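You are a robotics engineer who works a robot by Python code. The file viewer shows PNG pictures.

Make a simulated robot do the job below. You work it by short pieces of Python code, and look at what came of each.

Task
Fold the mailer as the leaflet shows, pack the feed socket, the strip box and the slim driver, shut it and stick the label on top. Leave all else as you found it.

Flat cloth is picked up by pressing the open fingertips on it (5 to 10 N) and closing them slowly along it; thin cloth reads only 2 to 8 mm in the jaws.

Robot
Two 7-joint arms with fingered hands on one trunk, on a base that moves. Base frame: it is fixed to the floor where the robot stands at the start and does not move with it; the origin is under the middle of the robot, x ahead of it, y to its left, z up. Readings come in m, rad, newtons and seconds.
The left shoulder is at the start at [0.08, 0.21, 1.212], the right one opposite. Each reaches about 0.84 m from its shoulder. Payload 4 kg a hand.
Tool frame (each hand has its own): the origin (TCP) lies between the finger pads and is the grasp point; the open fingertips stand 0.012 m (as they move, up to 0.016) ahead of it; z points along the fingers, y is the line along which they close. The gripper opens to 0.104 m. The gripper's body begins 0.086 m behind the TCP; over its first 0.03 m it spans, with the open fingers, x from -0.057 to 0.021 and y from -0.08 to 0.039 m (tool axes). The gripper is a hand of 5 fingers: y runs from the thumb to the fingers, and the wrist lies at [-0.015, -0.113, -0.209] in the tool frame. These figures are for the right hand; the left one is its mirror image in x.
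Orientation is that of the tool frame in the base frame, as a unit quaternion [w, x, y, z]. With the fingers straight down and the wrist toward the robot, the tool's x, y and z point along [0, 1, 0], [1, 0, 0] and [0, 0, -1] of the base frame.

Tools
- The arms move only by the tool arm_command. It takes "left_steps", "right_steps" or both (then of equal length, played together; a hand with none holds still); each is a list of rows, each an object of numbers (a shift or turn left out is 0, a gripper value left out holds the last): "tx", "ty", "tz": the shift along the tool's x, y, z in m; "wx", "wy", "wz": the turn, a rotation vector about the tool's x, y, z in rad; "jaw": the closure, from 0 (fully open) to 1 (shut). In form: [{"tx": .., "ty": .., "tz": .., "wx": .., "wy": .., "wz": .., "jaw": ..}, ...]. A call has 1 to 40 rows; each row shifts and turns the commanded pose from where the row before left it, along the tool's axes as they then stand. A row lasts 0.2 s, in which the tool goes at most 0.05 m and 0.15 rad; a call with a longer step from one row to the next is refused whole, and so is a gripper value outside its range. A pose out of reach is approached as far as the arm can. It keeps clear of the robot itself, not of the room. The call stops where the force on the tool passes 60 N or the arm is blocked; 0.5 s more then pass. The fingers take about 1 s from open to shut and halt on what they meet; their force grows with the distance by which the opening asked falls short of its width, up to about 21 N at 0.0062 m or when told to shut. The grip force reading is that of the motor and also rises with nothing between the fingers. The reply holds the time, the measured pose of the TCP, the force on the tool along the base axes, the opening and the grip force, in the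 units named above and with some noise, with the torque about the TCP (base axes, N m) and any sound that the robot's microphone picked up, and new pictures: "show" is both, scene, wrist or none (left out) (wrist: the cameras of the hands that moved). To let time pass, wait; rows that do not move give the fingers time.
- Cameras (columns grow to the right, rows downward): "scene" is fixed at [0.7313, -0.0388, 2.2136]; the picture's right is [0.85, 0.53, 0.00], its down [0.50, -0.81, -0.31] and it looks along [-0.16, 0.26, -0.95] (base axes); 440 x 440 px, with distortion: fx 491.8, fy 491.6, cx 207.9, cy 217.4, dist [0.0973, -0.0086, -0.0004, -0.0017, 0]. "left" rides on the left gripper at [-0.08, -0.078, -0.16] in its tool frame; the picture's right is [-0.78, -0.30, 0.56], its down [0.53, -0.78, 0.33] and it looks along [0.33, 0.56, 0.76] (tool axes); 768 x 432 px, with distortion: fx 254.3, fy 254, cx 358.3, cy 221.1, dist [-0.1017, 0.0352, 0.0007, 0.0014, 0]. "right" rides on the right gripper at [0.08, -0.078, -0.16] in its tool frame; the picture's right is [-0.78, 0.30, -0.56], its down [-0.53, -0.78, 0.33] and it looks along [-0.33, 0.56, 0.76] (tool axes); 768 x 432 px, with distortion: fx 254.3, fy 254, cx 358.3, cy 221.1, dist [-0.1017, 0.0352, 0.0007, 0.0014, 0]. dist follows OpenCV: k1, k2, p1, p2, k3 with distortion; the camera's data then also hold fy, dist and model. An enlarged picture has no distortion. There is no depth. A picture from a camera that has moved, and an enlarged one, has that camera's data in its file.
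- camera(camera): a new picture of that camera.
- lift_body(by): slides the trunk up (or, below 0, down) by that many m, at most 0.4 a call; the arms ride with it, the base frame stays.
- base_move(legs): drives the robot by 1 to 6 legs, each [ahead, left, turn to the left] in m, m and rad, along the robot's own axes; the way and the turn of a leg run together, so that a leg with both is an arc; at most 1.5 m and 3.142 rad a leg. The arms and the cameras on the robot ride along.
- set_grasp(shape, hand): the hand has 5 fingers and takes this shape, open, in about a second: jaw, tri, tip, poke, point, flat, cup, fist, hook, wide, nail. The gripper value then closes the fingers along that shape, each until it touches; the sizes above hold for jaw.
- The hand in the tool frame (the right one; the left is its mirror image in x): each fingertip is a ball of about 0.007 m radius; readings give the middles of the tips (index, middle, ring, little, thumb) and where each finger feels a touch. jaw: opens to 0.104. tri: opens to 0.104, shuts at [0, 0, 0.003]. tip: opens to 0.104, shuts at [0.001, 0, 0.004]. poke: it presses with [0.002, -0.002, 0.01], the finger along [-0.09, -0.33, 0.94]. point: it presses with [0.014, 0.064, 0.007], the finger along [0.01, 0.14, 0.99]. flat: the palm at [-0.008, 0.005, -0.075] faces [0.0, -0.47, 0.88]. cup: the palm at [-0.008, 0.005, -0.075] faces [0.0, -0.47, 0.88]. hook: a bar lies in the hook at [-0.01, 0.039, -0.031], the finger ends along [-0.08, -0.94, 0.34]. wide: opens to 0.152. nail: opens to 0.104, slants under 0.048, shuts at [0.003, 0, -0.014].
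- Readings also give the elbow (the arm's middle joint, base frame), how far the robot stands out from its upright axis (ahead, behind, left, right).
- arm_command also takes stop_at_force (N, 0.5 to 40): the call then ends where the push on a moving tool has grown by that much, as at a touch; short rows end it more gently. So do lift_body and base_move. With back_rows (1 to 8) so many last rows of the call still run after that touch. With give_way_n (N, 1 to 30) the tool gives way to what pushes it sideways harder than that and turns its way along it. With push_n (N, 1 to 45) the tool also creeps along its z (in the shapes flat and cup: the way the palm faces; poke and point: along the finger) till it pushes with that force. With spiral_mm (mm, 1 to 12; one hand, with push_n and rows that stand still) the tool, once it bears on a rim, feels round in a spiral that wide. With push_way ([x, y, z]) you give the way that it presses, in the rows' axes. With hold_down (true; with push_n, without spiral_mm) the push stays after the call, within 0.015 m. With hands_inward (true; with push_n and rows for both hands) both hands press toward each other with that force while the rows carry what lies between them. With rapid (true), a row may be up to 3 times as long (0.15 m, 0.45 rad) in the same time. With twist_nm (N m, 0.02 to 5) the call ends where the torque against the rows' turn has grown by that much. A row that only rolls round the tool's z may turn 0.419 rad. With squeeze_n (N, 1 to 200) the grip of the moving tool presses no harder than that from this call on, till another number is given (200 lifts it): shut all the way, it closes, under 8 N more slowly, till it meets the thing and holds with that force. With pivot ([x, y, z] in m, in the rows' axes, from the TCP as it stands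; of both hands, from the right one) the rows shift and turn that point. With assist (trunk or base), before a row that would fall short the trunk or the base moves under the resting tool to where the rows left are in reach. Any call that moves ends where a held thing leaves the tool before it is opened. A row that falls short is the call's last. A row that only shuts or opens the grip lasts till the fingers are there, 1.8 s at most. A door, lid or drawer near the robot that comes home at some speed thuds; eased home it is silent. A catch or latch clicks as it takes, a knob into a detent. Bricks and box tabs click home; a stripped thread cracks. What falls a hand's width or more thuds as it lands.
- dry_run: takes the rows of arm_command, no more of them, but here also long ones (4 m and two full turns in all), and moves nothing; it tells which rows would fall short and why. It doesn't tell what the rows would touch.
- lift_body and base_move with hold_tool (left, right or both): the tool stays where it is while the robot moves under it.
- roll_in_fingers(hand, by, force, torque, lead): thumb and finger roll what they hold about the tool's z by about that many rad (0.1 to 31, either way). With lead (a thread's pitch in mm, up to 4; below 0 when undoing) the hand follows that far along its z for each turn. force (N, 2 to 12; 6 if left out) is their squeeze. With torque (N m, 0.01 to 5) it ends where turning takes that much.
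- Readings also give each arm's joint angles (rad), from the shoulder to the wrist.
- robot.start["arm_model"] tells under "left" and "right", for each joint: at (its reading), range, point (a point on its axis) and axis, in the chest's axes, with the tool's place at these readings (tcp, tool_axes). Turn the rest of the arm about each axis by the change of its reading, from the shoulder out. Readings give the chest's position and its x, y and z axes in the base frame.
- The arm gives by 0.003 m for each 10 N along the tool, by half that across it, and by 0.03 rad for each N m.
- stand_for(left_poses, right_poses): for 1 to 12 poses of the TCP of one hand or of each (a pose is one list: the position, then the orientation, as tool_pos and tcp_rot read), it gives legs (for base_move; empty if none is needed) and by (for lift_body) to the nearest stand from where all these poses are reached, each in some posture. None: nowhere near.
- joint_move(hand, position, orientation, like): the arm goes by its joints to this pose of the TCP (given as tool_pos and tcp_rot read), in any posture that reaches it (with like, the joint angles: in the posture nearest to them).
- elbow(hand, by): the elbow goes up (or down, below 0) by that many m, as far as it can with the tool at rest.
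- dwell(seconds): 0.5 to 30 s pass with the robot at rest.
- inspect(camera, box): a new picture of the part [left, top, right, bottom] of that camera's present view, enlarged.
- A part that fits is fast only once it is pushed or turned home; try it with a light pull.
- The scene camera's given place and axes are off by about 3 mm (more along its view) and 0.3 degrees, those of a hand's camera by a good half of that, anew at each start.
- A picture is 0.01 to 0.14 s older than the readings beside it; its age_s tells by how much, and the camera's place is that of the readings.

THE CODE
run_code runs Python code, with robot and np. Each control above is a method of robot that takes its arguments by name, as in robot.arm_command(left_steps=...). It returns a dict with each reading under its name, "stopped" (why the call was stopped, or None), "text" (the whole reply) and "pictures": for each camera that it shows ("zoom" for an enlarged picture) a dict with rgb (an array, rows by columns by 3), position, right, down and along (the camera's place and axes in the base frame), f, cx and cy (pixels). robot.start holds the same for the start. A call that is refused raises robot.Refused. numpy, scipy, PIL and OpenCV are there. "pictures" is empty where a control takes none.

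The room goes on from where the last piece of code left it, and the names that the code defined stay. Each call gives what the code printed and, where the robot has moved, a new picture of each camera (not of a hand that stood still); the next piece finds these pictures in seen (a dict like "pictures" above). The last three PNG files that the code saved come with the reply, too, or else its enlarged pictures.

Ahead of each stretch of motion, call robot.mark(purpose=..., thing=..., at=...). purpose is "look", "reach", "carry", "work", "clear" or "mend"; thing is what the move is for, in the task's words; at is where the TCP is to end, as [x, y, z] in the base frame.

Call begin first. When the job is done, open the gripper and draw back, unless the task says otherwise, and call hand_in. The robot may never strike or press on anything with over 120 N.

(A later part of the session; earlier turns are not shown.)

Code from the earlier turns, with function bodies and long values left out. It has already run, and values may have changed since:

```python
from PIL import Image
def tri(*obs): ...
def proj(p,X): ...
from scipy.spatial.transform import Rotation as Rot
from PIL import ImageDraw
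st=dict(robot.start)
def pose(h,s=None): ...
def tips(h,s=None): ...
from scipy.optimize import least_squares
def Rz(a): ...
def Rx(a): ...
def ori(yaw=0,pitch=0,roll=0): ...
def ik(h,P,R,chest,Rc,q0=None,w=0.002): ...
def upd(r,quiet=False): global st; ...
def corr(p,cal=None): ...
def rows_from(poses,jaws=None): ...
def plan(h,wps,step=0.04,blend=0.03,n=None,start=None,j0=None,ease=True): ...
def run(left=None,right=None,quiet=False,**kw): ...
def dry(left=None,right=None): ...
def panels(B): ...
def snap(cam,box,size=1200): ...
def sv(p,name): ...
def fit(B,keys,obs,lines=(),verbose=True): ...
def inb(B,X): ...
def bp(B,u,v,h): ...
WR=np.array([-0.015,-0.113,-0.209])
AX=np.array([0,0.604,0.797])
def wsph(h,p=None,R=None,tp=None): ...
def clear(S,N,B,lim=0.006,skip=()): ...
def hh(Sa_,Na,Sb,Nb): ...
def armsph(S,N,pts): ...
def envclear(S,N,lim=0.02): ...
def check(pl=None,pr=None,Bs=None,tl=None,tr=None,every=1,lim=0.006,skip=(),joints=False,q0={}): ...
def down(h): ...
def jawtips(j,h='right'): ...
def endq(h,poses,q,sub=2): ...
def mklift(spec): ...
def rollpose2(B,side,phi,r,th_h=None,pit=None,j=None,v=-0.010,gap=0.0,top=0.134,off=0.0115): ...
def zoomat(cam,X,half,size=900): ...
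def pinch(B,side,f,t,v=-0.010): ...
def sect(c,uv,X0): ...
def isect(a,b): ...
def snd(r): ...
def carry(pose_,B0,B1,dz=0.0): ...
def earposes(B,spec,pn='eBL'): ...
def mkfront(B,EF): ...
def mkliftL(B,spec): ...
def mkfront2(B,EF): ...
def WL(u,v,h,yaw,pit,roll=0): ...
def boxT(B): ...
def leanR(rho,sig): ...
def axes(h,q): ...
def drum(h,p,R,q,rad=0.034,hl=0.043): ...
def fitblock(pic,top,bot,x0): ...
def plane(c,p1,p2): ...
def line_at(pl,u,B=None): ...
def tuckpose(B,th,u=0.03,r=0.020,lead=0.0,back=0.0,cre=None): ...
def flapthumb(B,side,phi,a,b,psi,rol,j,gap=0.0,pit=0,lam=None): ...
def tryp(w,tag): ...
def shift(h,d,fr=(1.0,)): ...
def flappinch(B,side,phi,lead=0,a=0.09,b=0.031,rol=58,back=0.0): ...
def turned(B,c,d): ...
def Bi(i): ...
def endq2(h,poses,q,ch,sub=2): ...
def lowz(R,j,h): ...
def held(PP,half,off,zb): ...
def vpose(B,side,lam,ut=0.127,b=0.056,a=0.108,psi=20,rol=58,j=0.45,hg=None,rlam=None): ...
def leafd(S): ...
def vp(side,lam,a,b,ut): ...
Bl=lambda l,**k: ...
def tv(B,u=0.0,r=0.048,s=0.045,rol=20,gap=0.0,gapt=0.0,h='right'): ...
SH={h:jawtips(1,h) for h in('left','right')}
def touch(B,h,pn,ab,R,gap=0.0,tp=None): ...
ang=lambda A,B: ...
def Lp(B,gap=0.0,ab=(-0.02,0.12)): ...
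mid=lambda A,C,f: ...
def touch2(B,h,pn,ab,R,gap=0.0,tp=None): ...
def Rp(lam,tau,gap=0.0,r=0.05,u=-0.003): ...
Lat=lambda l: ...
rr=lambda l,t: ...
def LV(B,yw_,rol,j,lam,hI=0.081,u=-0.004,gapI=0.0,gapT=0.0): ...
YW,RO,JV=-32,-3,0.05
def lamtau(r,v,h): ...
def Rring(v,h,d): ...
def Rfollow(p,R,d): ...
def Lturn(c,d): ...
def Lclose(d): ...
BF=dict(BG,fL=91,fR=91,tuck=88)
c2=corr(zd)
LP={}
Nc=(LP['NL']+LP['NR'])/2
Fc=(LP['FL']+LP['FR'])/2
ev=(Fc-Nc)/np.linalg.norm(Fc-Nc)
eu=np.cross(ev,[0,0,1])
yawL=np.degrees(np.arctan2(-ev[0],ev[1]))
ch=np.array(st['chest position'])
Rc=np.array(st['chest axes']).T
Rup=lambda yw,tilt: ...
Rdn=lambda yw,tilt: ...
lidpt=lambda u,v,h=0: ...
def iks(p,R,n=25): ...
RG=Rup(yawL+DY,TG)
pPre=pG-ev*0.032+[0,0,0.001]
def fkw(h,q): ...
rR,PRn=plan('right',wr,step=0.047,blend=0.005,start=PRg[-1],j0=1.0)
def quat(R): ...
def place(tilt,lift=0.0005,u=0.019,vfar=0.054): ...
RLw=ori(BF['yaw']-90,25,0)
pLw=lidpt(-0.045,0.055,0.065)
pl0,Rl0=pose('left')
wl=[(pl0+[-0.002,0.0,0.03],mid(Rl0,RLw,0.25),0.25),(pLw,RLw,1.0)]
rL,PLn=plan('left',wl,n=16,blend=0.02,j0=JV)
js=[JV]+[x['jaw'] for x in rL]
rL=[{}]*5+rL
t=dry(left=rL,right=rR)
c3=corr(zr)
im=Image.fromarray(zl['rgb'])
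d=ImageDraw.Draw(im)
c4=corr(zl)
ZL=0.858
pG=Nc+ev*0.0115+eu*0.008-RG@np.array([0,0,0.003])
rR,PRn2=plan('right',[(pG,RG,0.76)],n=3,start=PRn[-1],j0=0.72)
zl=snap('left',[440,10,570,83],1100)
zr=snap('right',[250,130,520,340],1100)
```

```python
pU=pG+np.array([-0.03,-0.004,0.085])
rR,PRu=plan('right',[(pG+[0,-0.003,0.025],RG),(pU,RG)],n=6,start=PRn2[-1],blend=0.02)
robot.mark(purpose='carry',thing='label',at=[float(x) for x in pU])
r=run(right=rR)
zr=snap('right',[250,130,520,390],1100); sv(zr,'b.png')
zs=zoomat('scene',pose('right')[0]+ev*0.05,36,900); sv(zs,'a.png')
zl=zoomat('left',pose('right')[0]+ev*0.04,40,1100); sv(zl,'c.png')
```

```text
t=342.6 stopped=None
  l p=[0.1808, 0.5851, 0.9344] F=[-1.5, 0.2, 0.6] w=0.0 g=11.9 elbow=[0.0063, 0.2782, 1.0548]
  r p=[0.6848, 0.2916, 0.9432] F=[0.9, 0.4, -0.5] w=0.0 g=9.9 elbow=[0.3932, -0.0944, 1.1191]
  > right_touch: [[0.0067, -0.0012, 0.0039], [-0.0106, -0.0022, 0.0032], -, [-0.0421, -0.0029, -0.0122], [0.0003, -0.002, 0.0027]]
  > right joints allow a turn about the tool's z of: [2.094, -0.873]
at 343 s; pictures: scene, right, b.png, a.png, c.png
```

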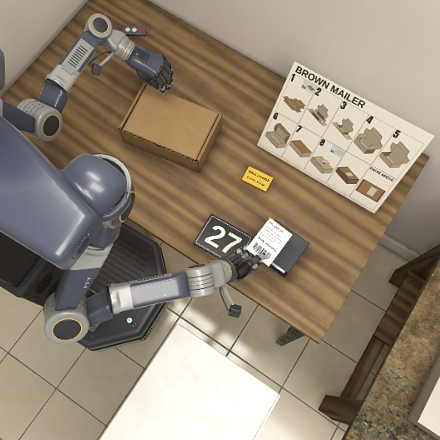

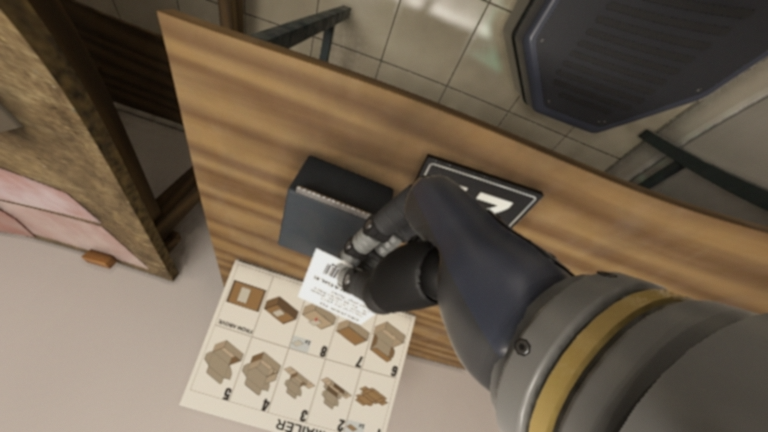

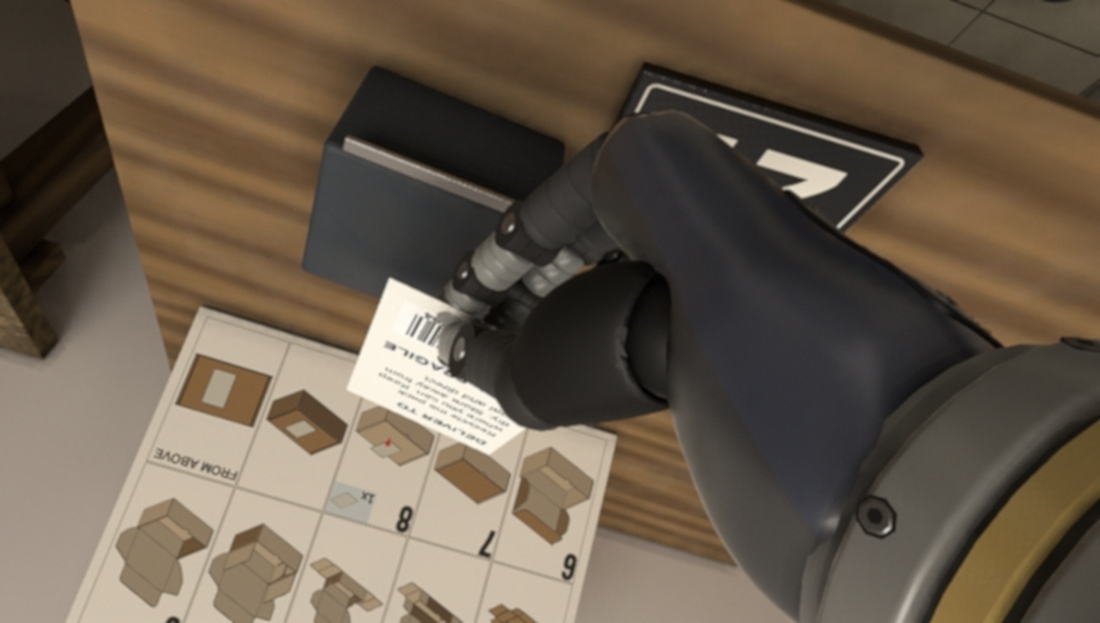

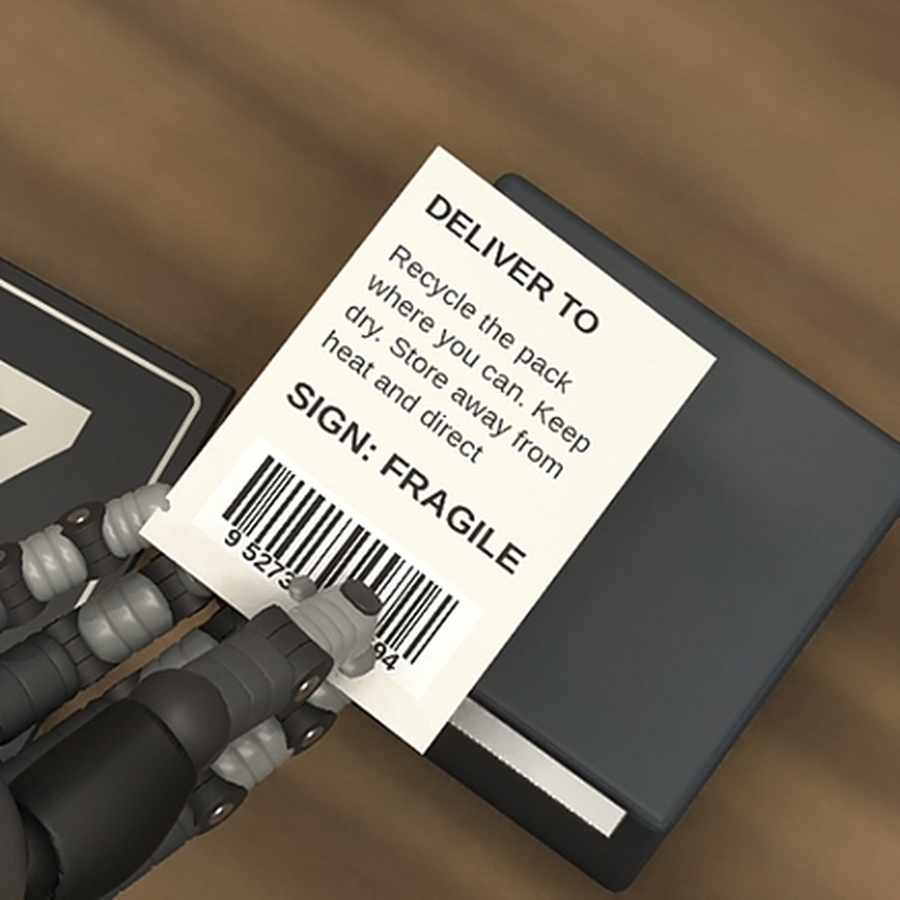

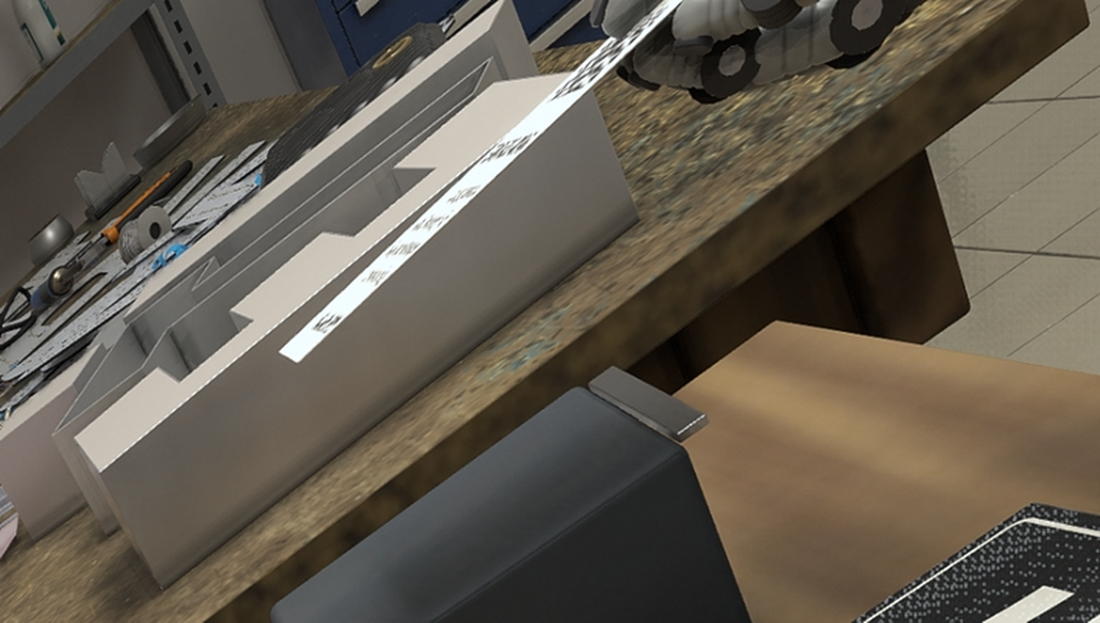

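```python
LC={'NL':(-0.038,-0.0567),'NR':(0.038,-0.0567),'FR':(0.038,0.0567),'FL':(-0.038,0.0567)}
def fitlabel(obs,p0,R0):
    cs=[corr(o[0]) for o in obs]
    def mk(x): return p0+x[:3],R0@Rot.from_rotvec(x[3:]).as_matrix()
    def res(x):
        p,R=mk(x);o=[]
        for c,(pic,k,u,v) in zip(cs,obs):
            X=p+R@np.r_[LC[k],0]; o+=list((proj(c,X)-[u,v])*((X-c['position'])@c['along'])/c['f']*1000)
        return np.array(o)
    s=least_squares(res,np.zeros(6)); print('res',s.fun.round(1)); return mk(s.x)
pR,RR=pose('right')
obs=[(zs,'FL',439,145),(zs,'FR',717,359),(zs,'NR',425,754),(zs,'NL',140,535),(zr,'NR',389,279),(zr,'FR',347,388),(zr,'FL',493,453),(zl,'FR',279,351),(zl,'FL',298,362)]
pl_,Rl_=fitlabel(obs,pR+ev*0.045,Rz(yawL)@Rx(-10))
lh_p=RR.T@(pl_-pR); lh_R=RR.T@Rl_; print(lh_p,lh_R.round(3))
for k in LC: print(k,(lh_p+lh_R@np.r_[LC[k],0]).round(4))
print('tips in label frame',((tips('right')-pl_)@Rl_).round(4).tolist())
def place(tilt,lift=0.0,u=0.019,vfar=0.053):
    Rl=Rz(BF['yaw'])@Rx(2.4-tilt); pl=lidpt(u,vfar,lift)-Rl@np.array([0,0.0567,0])
    R=Rl@lh_R.T; return pl-R@lh_p,R
tpR=np.array(st['right_fingertips'])
for tilt in(24,27,30):
    p2,R2=place(tilt); print(tilt,inb(BF,p2).round(3),clear(*wsph('right',p2,R2,tpR),BF,0.02,('fL','fR','tuck')),'wrist',(p2+R2@WR).round(3))
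ph,Rh=place(27,0.05)
qH,e,pts=ik('right',ph,Rh,ch,Rc,np.array([-0.7,0,0,1.8,2.7,1.4,0.7])); print(qH.round(2),e)
qR0=np.array(st['right_joint angles']); print(qR0)
SL=armsph(*wsph('left'),ik('left',*pose('left'),ch,Rc,np.array(st['left_joint angles']))[2])
def labsph(p,R): return np.array([[*(p+R@(lh_p+lh_R@np.array([a,b,0]))),0.001] for a in(-0.038,0,0.038) for b in(-0.0567,0,0.0567)])
for s in np.linspace(0,1,11):
    q=qR0*(1-s)+qH*s; p,R,pts=fkw('right',q); S,N=armsph(*wsph('right',p,R,tpR),pts); Ls=labsph(p,R); S=np.vstack([S,Ls]);N=N+['label']*9
    print('%.1f'%s,p.round(3),'labmin z %.3f'%Ls[:,2].min(),'n',(R@lh_R[:,2]).round(2),clear(S,N,BF,0.03),envclear(S,N,0.04),hh(*SL,S,N),leafd(S))
```

```text
res [ 0.1  0.1  0.7 -0.2  1.1 -0.5  0.6 -1.   0.8 -0.6  1.5 -1.3  0.7 -1.7 -1.1 -1.6 -0.7 -1.3]
[-0.0216 -0.008   0.0441] [[ 0.948 -0.315  0.055]
 [ 0.034 -0.07  -0.997]
 [ 0.317  0.947 -0.056]]
NL [-0.0397 -0.0053 -0.0216]
NR [ 0.0323 -0.0027  0.0025]
FR [-0.0034 -0.0107  0.1099]
FL [-0.0754 -0.0133  0.0858]
tips in label frame [[0.0152, -0.0486, -0.0079], [-0.0031, -0.0426, -0.0089], [-0.0206, -0.0418, -0.0097], [-0.0377, -0.0473, -0.0083], [0.0077, -0.0458, 0.0026]]
24 [ 0.026 -0.047  0.123] front/idx(in)8 front/mid(in)3 front/ring(in)5 front/lit(in)14 lid/idx(out)11 lid/idxtip(out)15 lid/mid(out)0 lid/midtip(out)8 lid/ring(out)1 lid/ringtip(out)8 lid/lit(out)13 lid/littip(out)16 wrist [0.197 0.359 1.089]
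27 [ 0.026 -0.045  0.128] front/idx(in)16 front/mid(in)8 front/ring(in)10 lid/idx(out)18 lid/mid(out)7 lid/midtip(out)13 lid/ring(out)8 lid/ringtip(out)13 lid/lit(out)19 wrist [0.196 0.371 1.1  ]
30 [ 0.026 -0.043  0.134] front/mid(in)14 front/ring(in)16 lid/mid(out)14 lid/midtip(out)19 lid/ring(out)14 lid/ringtip(out)19 wrist [0.194 0.383 1.111]
[-0.68  0.16  0.03  1.82  2.69  1.75  0.62] 1.2663459342040623e-05
[-0.157 -0.838  1.023  1.918  1.049 -0.768  2.601]
Traceback (most recent call last):
  File "code281", line 31, in <module>
    print('%.1f'%s,p.round(3),'labmin z %.3f'%Ls[:,2].min(),'n',(R@lh_R[:,2]).round(2),clear(S,N,BF,0.03),envclear(S,N,0.04),hh(*SL,S,N),leafd(S))
                                                                                                                                         ~~~~~^^^
  File "code230", line 4, in leafd
    Q=S[:,:3]-bl; a_=np.clip(Q@e,0,np.linalg.norm(br-bl)); b_=np.clip(Q@up,0,np.linalg.norm(tl_-bl)); return (np.linalg.norm(Q-np.outer(a_,e)-np.outer(b_,up),axis=1)-S[:,3]).min()
                             ~^~
ValueError: matmul: Input operand 1 does not have enough dimensions (has 0, gufunc core with signature (n?,k),(k,m?)->(n?,m?) requires 1)
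at 343 s; pictures: none, as the robot has not moved
```

```python
def leafd(S):
    b0=np.array([0.482,0.646,0.781]);b1=np.array([0.902,0.634,0.781]);t0=np.array([0.486,0.799,1.039])
    e_=(b1-b0)/np.linalg.norm(b1-b0); u_=(t0-b0)/np.linalg.norm(t0-b0); Q=S[:,:3]-b0
    a_=np.clip(Q@e_,0,0.42); b_=np.clip(Q@u_,0,0.3)
    return round(float((np.linalg.norm(Q-np.outer(a_,e_)-np.outer(b_,u_),axis=1)-S[:,3]).min()),3)
PJ=[]
for s in np.linspace(0,1,11):
    q=qR0*(1-s)+qH*s; p,R,pts=fkw('right',q); S,N=armsph(*wsph('right',p,R,tpR),pts); Ls=labsph(p,R); S=np.vstack([S,Ls]);N=N+['label']*9
    PJ.append((p,R))
    print('%.1f'%s,p.round(3),'labmin z %.3f'%Ls[:,2].min(),'n',(R@lh_R[:,2]).round(2),clear(S,N,BF,0.03),envclear(S,N,0.04),hh(*SL,S,N),leafd(S))
# plain Cartesian alternative
for lift in(0.0,):
    rC,PC=plan('right',[((pU+ph)/2+[0,0,0.02],mid(RG,Rh,0.5)),(ph,Rh)],step=0.045,start=PRu[-1],blend=0.1)
    qs,em=endq('right',PC,qR0,4); print(len(rC),em); print(qs.round(2))
    dry(right=rC)
```

```text
0.0 [0.686 0.29  0.942] labmin z 0.931 n [0.1  0.1  0.99]   elbow-elbow 432 0.287
0.1 [0.658 0.378 0.983] labmin z 0.985 n [ 0.02 -0.18  0.98]   idx-label 412 0.25
0.2 [0.633 0.437 1.028] labmin z 1.026 n [-0.04 -0.41  0.91]   mid-label 387 0.244
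0.3 [0.615 0.474 1.062] labmin z 1.058 n [-0.1  -0.56  0.82]   idx-lit 355 0.244
0.4 [0.599 0.497 1.078] labmin z 1.075 n [-0.15 -0.62  0.77]   idx-palm 326 0.231
0.5 [0.578 0.515 1.074] labmin z 1.073 n [-0.17 -0.6   0.78]   idx-wrist 287 0.213
0.6 [0.544 0.53  1.054] labmin z 1.052 n [-0.15 -0.5   0.85]   idx-wrist 243 0.184
0.7 [0.493 0.54  1.024] labmin z 1.024 n [-0.08 -0.34  0.94]   idx-palm 193 0.144
0.8 [0.424 0.542 0.995] labmin z 0.997 n [-0.   -0.11  0.99]   idx-palm 137 0.123
0.9 [0.345 0.528 0.972] labmin z 0.959 n [0.02 0.16 0.99]   mid-label 91 0.141
1.0 [0.264 0.495 0.961] labmin z 0.921 n [-0.05  0.41  0.91]   idxtip-label 15 0.23
13 0.0060032566284045265
[[-0.13 -0.82  0.98  1.96  0.97 -0.78  2.65]
 [-0.08 -0.8   0.88  2.05  0.82 -0.81  2.75]
 [-0.01 -0.76  0.72  2.15  0.6  -0.86  2.87]
 [ 0.06 -0.72  0.54  2.23  0.38 -0.92  2.98]
 [ 0.27 -0.64  0.25  2.28  0.16 -1.02  2.98]
 [ 0.51 -0.6  -0.11  2.3  -0.07 -1.09  2.98]
 [ 0.76 -0.61 -0.48  2.28 -0.3  -1.13  2.98]
 [ 0.98 -0.67 -0.79  2.23 -0.51 -1.14  2.98]
 [ 1.16 -0.77 -1.02  2.15 -0.7  -1.11  2.98]
 [ 1.29 -0.91 -1.16  2.04 -0.89 -1.05  2.98]
 [ 1.4  -1.06 -1.2   1.94 -1.06 -0.95  2.98]
 [ 1.45 -1.13 -1.22  1.87 -1.14 -0.92  2.98]
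 [ 1.47 -1.13 -1.24  1.84 -1.15 -0.93  2.98]]
every row is in reach
at 343 s; pictures: scene
```

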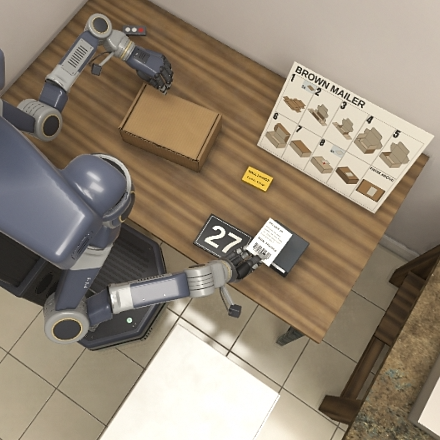

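```python
ph,Rh=place(26,0.035,u=0.04)
qH,e_,pts=ik('right',ph,Rh,ch,Rc,qH); print(qH.round(2),e_)
robot.mark(purpose='carry',thing='label',at=[float(x) for x in place(27)[0]])
try:
    r=upd(robot.joint_move(hand='right',position=[float(x) for x in ph],orientation=quat(Rh),like=[float(x) for x in qH]))
    print(st['right_joint angles'])
    zr=snap('right',[200,130,520,400],1100); sv(zr,'b.png')
    zs=zoomat('scene',bp(BF,0,0,0.1),55,900); sv(zs,'a.png')
    zl=snap('left',[330,60,690,330],1100); sv(zl,'c.png')
except robot.Refused as ex: print('refused',ex)
```

```text
[-0.65  0.09  0.05  1.83  2.7   1.65  0.6 ] 4.321089997150338e-06
refused it found no way there; nothing moved
at 343 s; pictures: scene
```

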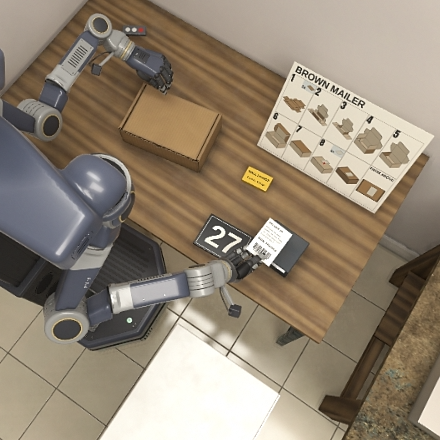

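```python
def tail(pp):
    p2,R2=place(26); back=p2+Rz(BF['yaw'])@np.array([0,-0.04,0.005])
    return [pp,(p2,R2),(back,R2)]
rC,PC=plan('right',[((pU+ph)/2+[0,0,0.02],mid(RG,Rh,0.5)),(ph,Rh)],step=0.045,start=PRu[-1],blend=0.1)
T_=tail(PC[-1])
d_=robot.dry_run(right_steps=rC+rows_from(T_,None)); print({k:v for k,v in d_.items() if k!='pictures'})
PJ=[]
for s in np.linspace(0,1,25):
    p,R,pts=fkw('right',qR0*(1-s)+qH*s); PJ.append((p+(1-s)*(PRu[-1][0]-fkw('right',qR0)[0]),R))
PJ[0]=PRu[-1]; PJ[-1]=(ph,Rh)
qs,em=endq('right',PJ,qR0,4); print(em); print(qs[::2].round(2))
d_=robot.dry_run(right_steps=rows_from(PJ,None)+rows_from(T_,None)); print({k:v for k,v in d_.items() if k!='pictures'})
```

```text
{'stopped': None, 'text': 'every row is in reach\nright fingertips at the last pose, as now bent (base frame): [[0.278, 0.456, 0.91], [0.26, 0.458, 0.908], [0.243, 0.457, 0.906], [0.226, 0.45, 0.91], [0.27, 0.461, 0.919]]', 'every row is in reach': '', 'right fingertips at the last pose, as now bent (base frame)': [[0.278, 0.456, 0.91], [0.26, 0.458, 0.908], [0.243, 0.457, 0.906], [0.226, 0.45, 0.91], [0.27, 0.461, 0.919]]}
0.0010221754575261543
[[-0.17 -0.78  0.98  1.91  1.11 -0.68  2.52]
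 [-0.19 -0.69  0.9   1.9   1.24 -0.5   2.33]
 [-0.2  -0.6   0.81  1.89  1.38 -0.32  2.15]
 [-0.2  -0.51  0.7   1.89  1.51 -0.13  1.98]
 [-0.01 -0.39  0.48  1.88  1.4  -0.03  1.99]
 [ 0.76 -0.32 -0.21  1.87  1.01 -0.06  2.18]
 [ 1.4  -0.46 -0.76  1.86  0.72 -0.11  2.24]
 [ 1.67 -0.7  -0.93  1.86  0.52 -0.16  2.17]
 [ 1.79 -0.95 -0.95  1.85  0.32 -0.2   2.07]
 [ 1.81 -1.13 -0.94  1.84 -0.21 -0.22  2.34]
 [ 1.67 -1.13 -1.03  1.84 -0.92 -0.43  2.95]
 [ 1.56 -1.13 -1.12  1.83 -1.08 -0.7   2.98]]
{'stopped': None, 'text': 'every row is in reach\nright fingertips at the last pose, as now bent (base frame): [[0.278, 0.457, 0.91], [0.26, 0.458, 0.908], [0.243, 0.457, 0.906], [0.225, 0.45, 0.91], [0.27, 0.462, 0.919]]', 'every row is in reach': '', 'right fingertips at the last pose, as now bent (base frame)': [[0.278, 0.457, 0.91], [0.26, 0.458, 0.908], [0.243, 0.457, 0.906], [0.225, 0.45, 0.91], [0.27, 0.462, 0.919]]}
at 343 s; pictures: scene
```

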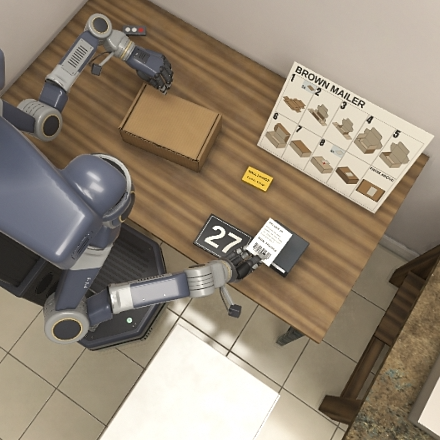

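```python
def probe(rows,ax,a,n=8):
    ex=[dict(wx=float(ax[0]*a/n),wy=float(ax[1]*a/n),wz=float(ax[2]*a/n))]*n
    t=robot.dry_run(right_steps=rows+ex)['text'].split('\n')[0]; return '%d+: %s'%(len(rows),t[:230])
rJ=rows_from(PJ,None)
for nm,rows in(('plain',rC),('joint',rJ)):
    for a in(1.1,-1.1): print(nm,a,probe(rows,AX,a))
```

```text
plain 1.1 13+: right hand would fall short: row 14, 15, 16, 17, 18, 19, 20, 21 (row 14: joint 2, 7 at its end (1 is at the shoulder); short by 0.001 m and 0.052 rad; another posture of the arm reaches the last pose; with assist the robot looks f
plain -1.1 13+: every row is in reach
joint 1.1 24+: every row is in reach
joint -1.1 24+: every row is in reach
at 343 s; pictures: scene
```

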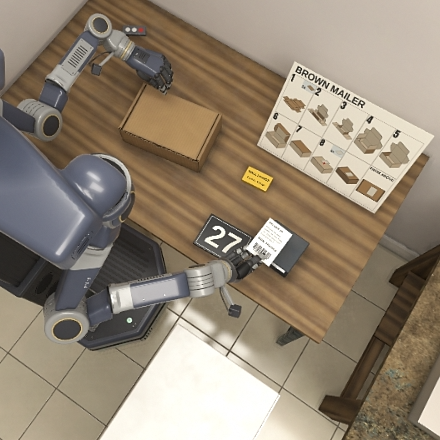

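```python
rJ,PJ2=plan('right',[(p,R) for p,R in PJ[1:]],step=0.046,blend=0.004,start=PRu[-1])
print(len(rJ),probe(rJ,AX,1.1),probe(rJ,AX,-1.1))
ok='every row' in probe(rJ,AX,1.1)
if ok:
    robot.mark(purpose='carry',thing='label',at=[float(x) for x in place(26)[0]])
    r=run(right=rJ)
    print(st['right_joint angles'])
    zr=snap('right',[200,130,520,400],1100); sv(zr,'b.png')
    zs=zoomat('scene',bp(BF,0,0,0.1),55,900); sv(zs,'a.png')
    zl=snap('left',[330,60,690,330],1100); sv(zl,'c.png')
```

```text
19 19+: every row is in reach 19+: every row is in reach
t=347.1 stopped=None
  l p=[0.1802, 0.585, 0.9364] F=[0.0, -0.4, 0.0] w=0.0 g=12.2 elbow=[0.0048, 0.2746, 1.0522]
  r p=[0.2833, 0.4972, 0.9452] F=[-0.4, -0.5, -0.2] w=0.0 g=9.6 elbow=[0.3748, 0.138, 1.0143]
  > right_touch: [[0.0067, -0.0013, 0.0037], [-0.0109, -0.0016, 0.0028], -, [-0.0434, -0.0029, -0.0124], [-0.0001, -0.0023, 0.0022]]
  > right joints allow a turn about the tool's z of: [0.175, -6.283]
[-0.531, 0.073, -0.077, 1.843, 2.704, 1.655, 0.62]
at 347 s; pictures: scene, right, b.png, a.png, c.png
```

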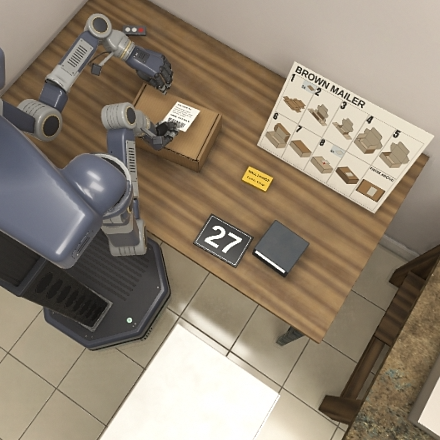

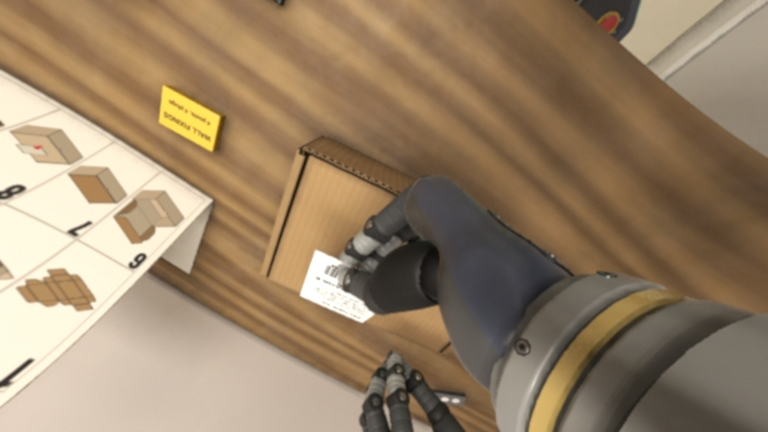

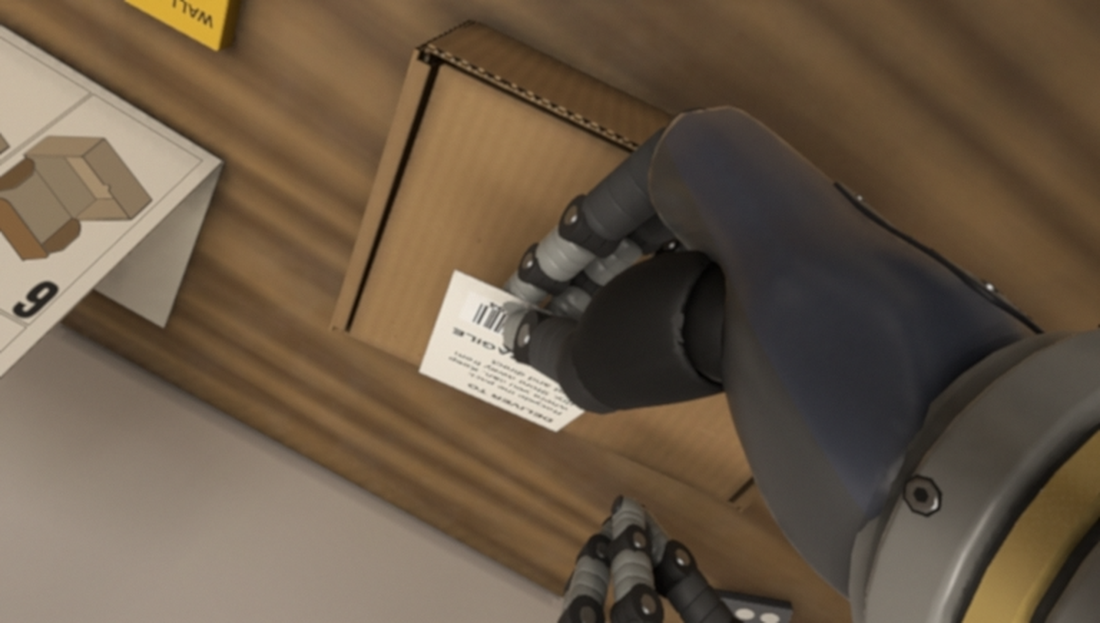

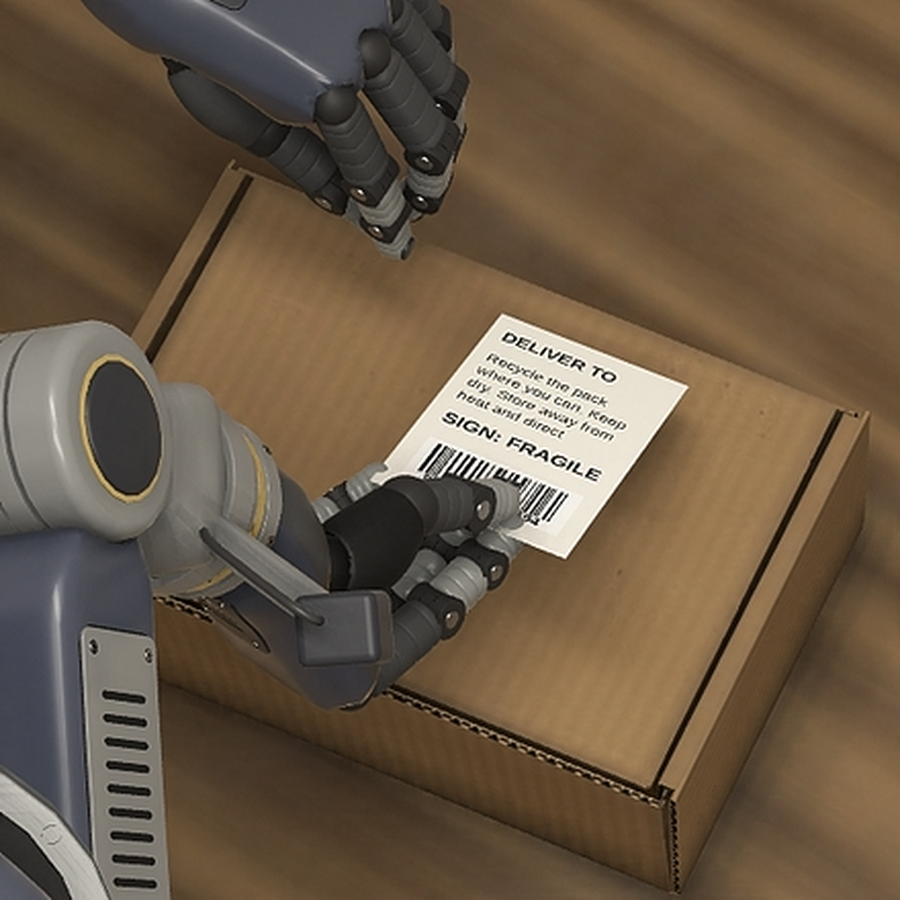

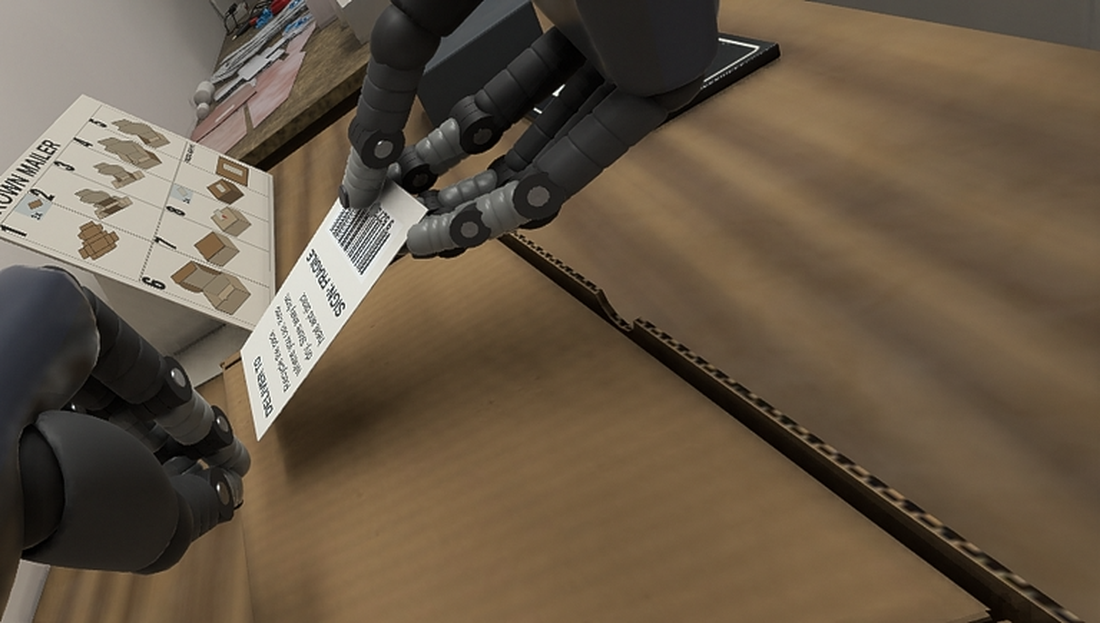

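```python
pR,RR=pose('right')
obs=[(zs,'FL',502,314),(zs,'FR',688,385),(zs,'NR',565,559),(zr,'NR',455,270),(zr,'FR',420,370),(zr,'FL',556,432),(zl,'FL',258,441),(zl,'FR',240,354),(zl,'NL',427,210)]
pl_,Rl_=fitlabel(obs,pR+RR@lh_p,RR@lh_R)
for k in LC: print(k,inb(BF,pl_+Rl_@np.r_[LC[k],0]).round(4))
cR=PJ2[-1]
lh_p=cR[1].T@(pl_-cR[0]); lh_R=cR[1].T@Rl_; print(lh_p.round(4))
obs=[(zs,'lidR.o',653,788),(zs,'hingeR.m',838,411),(zs,'hingeL.m',250,178),(zs,'frontR.m',667,797),(zs,'baseFR.o',676,893),(zr,'lidR.o',441,63),(zr,'frontR.m',424,48),(zr,'hingeR.m',349,331),(zr,'hingeL.m',733,503),(zl,'lidL.o',988,615)]
BG=fit(BF,['x','y','yaw','back','lid'],obs); print(BG['lid']+BG['back']-90)
TP=26
p2,R2=place(TP,-0.002)
Rlab=R2@lh_R; plab=p2+R2@lh_p
for k in LC: print(k,inb(BF,plab+Rlab@np.r_[LC[k],0]).round(4))
print(clear(*wsph('right',p2,R2),BF,0.02,('fL','fR','tuck')))
SH['left']=np.array(st['left_fingertips'])
for RLt in(RLw,ori(BF['yaw']-90,15,0),ori(BF['yaw']-90,15,8)):
    d=(SH['left']@RLt.T)@Rlab; print((d-d[0]).round(4).tolist())
```

```text
res [ 0.5 -1.3  1.1 -0.6  1.4 -1.2  1.5 -1.2  1.6 -0.7  2.  -1.8 -0.8 -0.1 -0.6 -1.9 -0.4 -0.3]
NL [ 0.0008 -0.0539  0.1659]
NR [ 0.0768 -0.0528  0.1655]
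FR [0.075  0.0508 0.1195]
FL [-0.0009  0.0498  0.12  ]
[-0.0238 -0.0046  0.0439]
{'x': 0.2322, 'y': 0.5379, 'yaw': 8.0437, 'back': 95.4214, 'lid': 87.7797} res mm [-0.1 -0.5 -1.1 -1.4  1.1  0.9  0.4  1.   0.5 -1.2  2.9 -0.1  1.9 -0.4  3.5 -0.2 -0.4 -4.3 -0.8 -0.5]
93.20101853179739
NL [-0.019  -0.0508  0.1318]
NR [ 0.057  -0.0508  0.1318]
FR [0.057  0.0531 0.0864]
FL [-0.019   0.0531  0.0864]
front/idx(in)15 front/mid(in)9 front/ring(in)10 front/lit(in)20 lid/idx(out)17 lid/idxtip(out)20 lid/mid(out)6 lid/midtip(out)13 lid/ring(out)6 lid/ringtip(out)12 lid/lit(out)18
[[0.0, 0.0, 0.0], [-0.002, 0.0162, 0.0074], [-0.0022, 0.0294, 0.0161], [-0.0053, 0.0388, 0.0338], [-0.0086, 0.0064, 0.002]]
[[0.0, 0.0, 0.0], [-0.0019, 0.0161, 0.0077], [-0.0017, 0.0293, 0.0164], [-0.0026, 0.0386, 0.0344], [-0.0086, 0.0058, 0.0034]]
[[0.0, 0.0, 0.0], [-0.0019, 0.0148, 0.0099], [-0.0017, 0.0267, 0.0203], [-0.0026, 0.0334, 0.0394], [-0.0086, 0.0053, 0.0042]]
at 347 s; pictures: none, as the robot has not moved
```

```python
BF=dict(BF,x=0.2325,y=0.5383,yaw=7.8,back=96.1,lid=86.7); Ml=panels(BF)['lid'][0]; Rb=boxT(BF)[:3,:3]
TP=25.5
def place(tilt,lift=0.0,u=0.019,vfar=0.054):
    Rl=Rz(BF['yaw'])@Rx(2.8-tilt); pl=lidpt(u,vfar,lift)-Rl@np.array([0,0.0567,0])
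    R=Rl@lh_R.T; return pl-R@lh_p,R
p2,R2=place(TP,-0.0012); Rlab=R2@lh_R; plab=p2+R2@lh_p
RLt=ori(BF['yaw']-90,22,0); iT=SH['left'][0]
Lon=lambda g:plab+Rlab@np.array([0.003,0.0567-0.015,0.0085+g])-RLt@iT
rR,PRp=plan('right',[place(TP,0.012,u=0.021),(p2,R2)],n=6,start=cR,blend=0.008)
rL,PLp=plan('left',[(Lon(0.008)+[-0.012,0,0.02],RLt),(Lon(0.0)+[0,0,0.005],RLt)],n=7,start=PLn[-1],blend=0.015)
rL=[{}]*1+rL; PLp=[PLp[0]]+PLp
for i in range(len(PLp)):
    a=PRp[min(i,len(PRp)-1)]; S,N=wsph('left',*PLp[i]); lp=a[0]+a[1]@lh_p; lR=a[1]@lh_R
    Q=(S[:,:3]-lp)@lR; d=np.linalg.norm(np.c_[np.maximum(np.abs(Q[:,0])-0.038,0),np.maximum(np.abs(Q[:,1])-0.0567,0),Q[:,2]],axis=1)-S[:,3]
    print(i,'L to label %.4f'%d.min(),N[d.argmin()],hh(S,N,*wsph('right',*a)))
t=dry(left=rL,right=rR)
if 'every row' in t:
    robot.mark(purpose='carry',thing='label',at=[float(x) for x in p2])
    r=run(left=rL,right=rR)
    zl=snap('left',[300,100,620,340],1100); sv(zl,'c.png')
    zr=snap('right',[230,170,480,400],1100); sv(zr,'b.png')
```

```text
0 L to label 0.0378 idx idx-littip 81
1 L to label 0.0382 idxtip idx-littip 80
2 L to label 0.0339 idxtip idx-littip 77
3 L to label 0.0259 idxtip idx-ringtip 73
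4 L to label 0.0256 idxtip idxtip-ringtip 72
5 L to label 0.0273 idxtip idx-thumbtip 71
6 L to label 0.0220 idxtip idx-thumbtip 69
7 L to label 0.0109 idxtip idx-thumbtip 66
8 L to label 0.0056 idxtip idx-thumbtip 65
every row is in reach
t=349.8 stopped=None
  l p=[0.2426, 0.5907, 0.8896] F=[-0.9, 0.1, -0.6] w=0.0 g=12.0 elbow=[0.0238, 0.2802, 1.0609]
  r p=[0.266, 0.4965, 0.9106] F=[-0.3, -0.8, -0.8] w=0.0 g=9.7 elbow=[0.3781, 0.1405, 1.0124]
  > right_touch: [[0.0066, -0.0019, 0.0042], [-0.0099, -0.0028, 0.0028], -, [-0.0421, -0.0022, -0.0121], [-0.0003, -0.0023, 0.0033]]
  > left joints allow a turn about the tool's z of: [0.698, -1.396]
  > right joints allow a turn about the tool's z of: [0.349, -6.283]
at 350 s; pictures: scene, right, left, c.png, b.png
```

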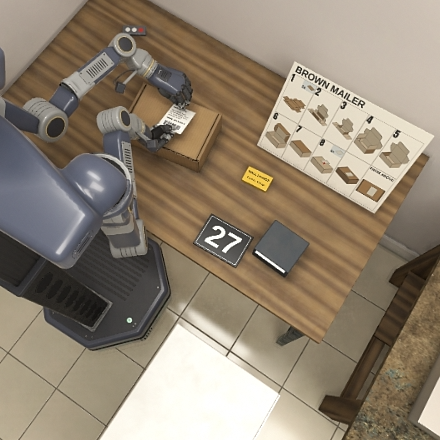

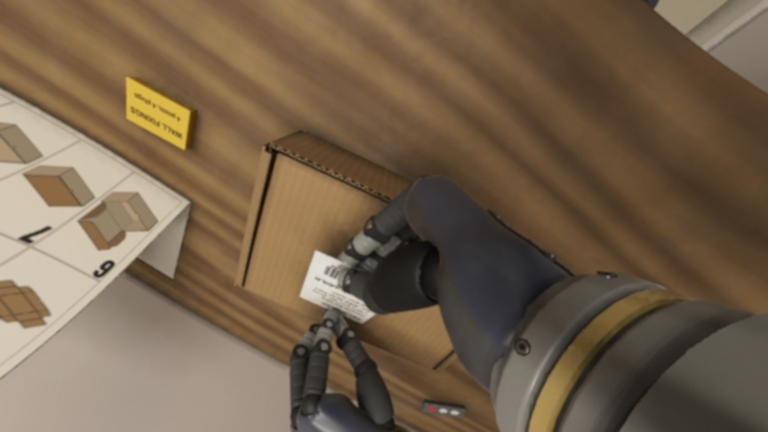

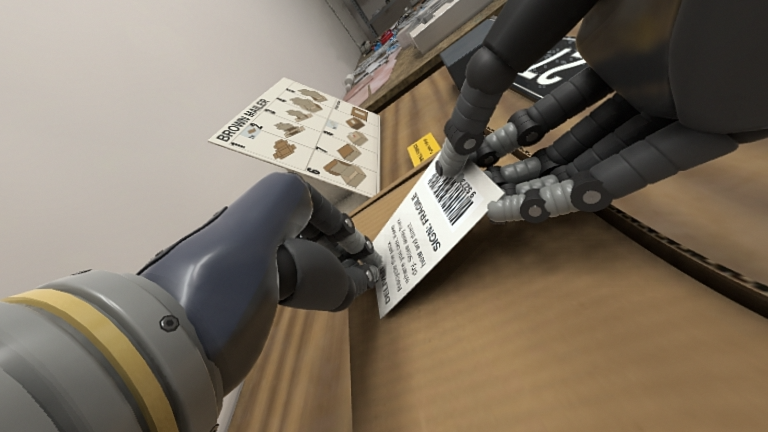

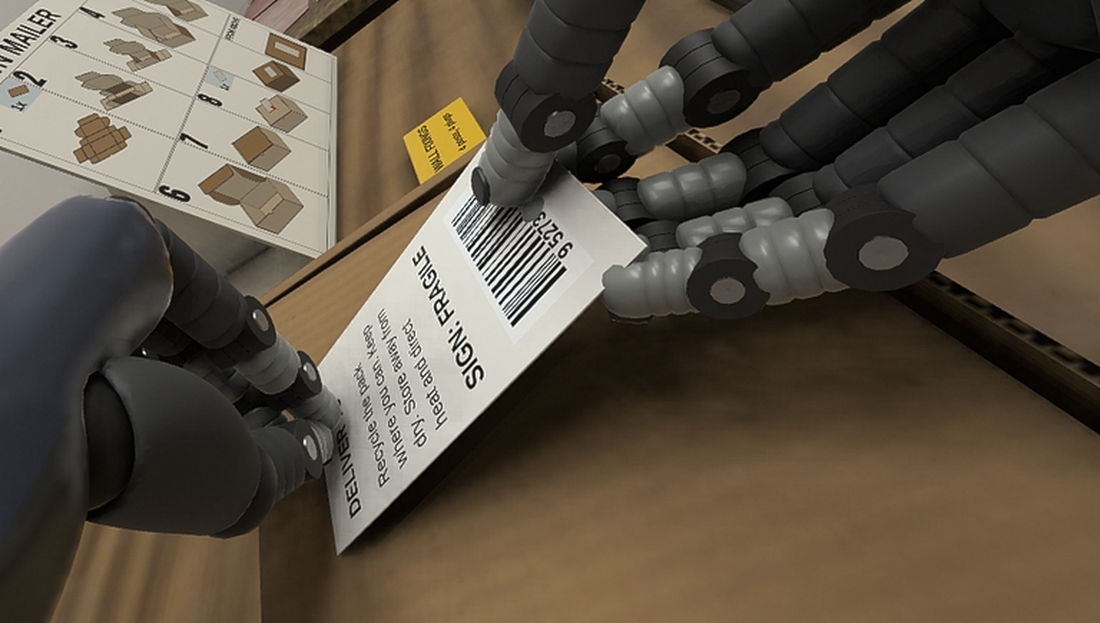

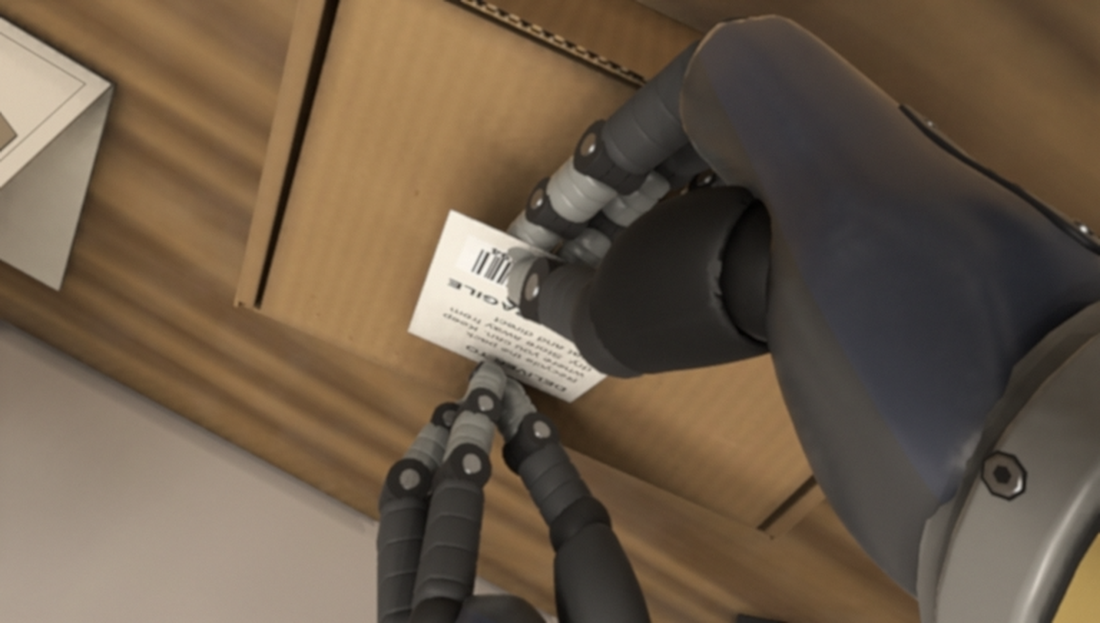

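```python
way=[float(x) for x in pose('left')[1].T@np.array([0,0,-1.0])]
robot.mark(purpose='work',thing='label',at=[float(x) for x in pose('left')[0]+[0,0,-0.006]])
r=run(left=[{}]*4,push_n=2.5,push_way=way,hold_down=True)
print(np.array([inb(BF,t) for t in tips('left')]).round(4).tolist())
zl=snap('left',[300,100,620,340],1100); sv(zl,'c.png')
```

```text
t=351.0 stopped=None
  l p=[0.2407, 0.591, 0.8876] F=[-0.1, 1.4, 1.1] w=0.0 g=12.0 elbow=[0.0217, 0.282, 1.0597]
  r p=[0.2661, 0.4964, 0.9105] F=[-0.9, -1.1, -0.3] w=0.0 g=9.8 elbow=[0.3781, 0.1405, 1.0124]
  > left_mean force: [0.33, 0.12, 0.46]
  > left_still pressing with: 2.5
  > right_mean force: [0.06, 0.15, 0.38]
  > right_touch: [[0.0065, -0.0025, 0.0036], [-0.0097, -0.003, 0.0021], -, -, [-0.0002, -0.0033, 0.0025]]
  > left joints allow a turn about the tool's z of: [0.698, -1.396]
[[0.0205, 0.0444, 0.1028], [0.0186, 0.0622, 0.1032], [0.0185, 0.0778, 0.1059], [0.016, 0.0935, 0.1186], [0.0121, 0.0513, 0.1024]]
at 351 s; pictures: scene, c.png
```

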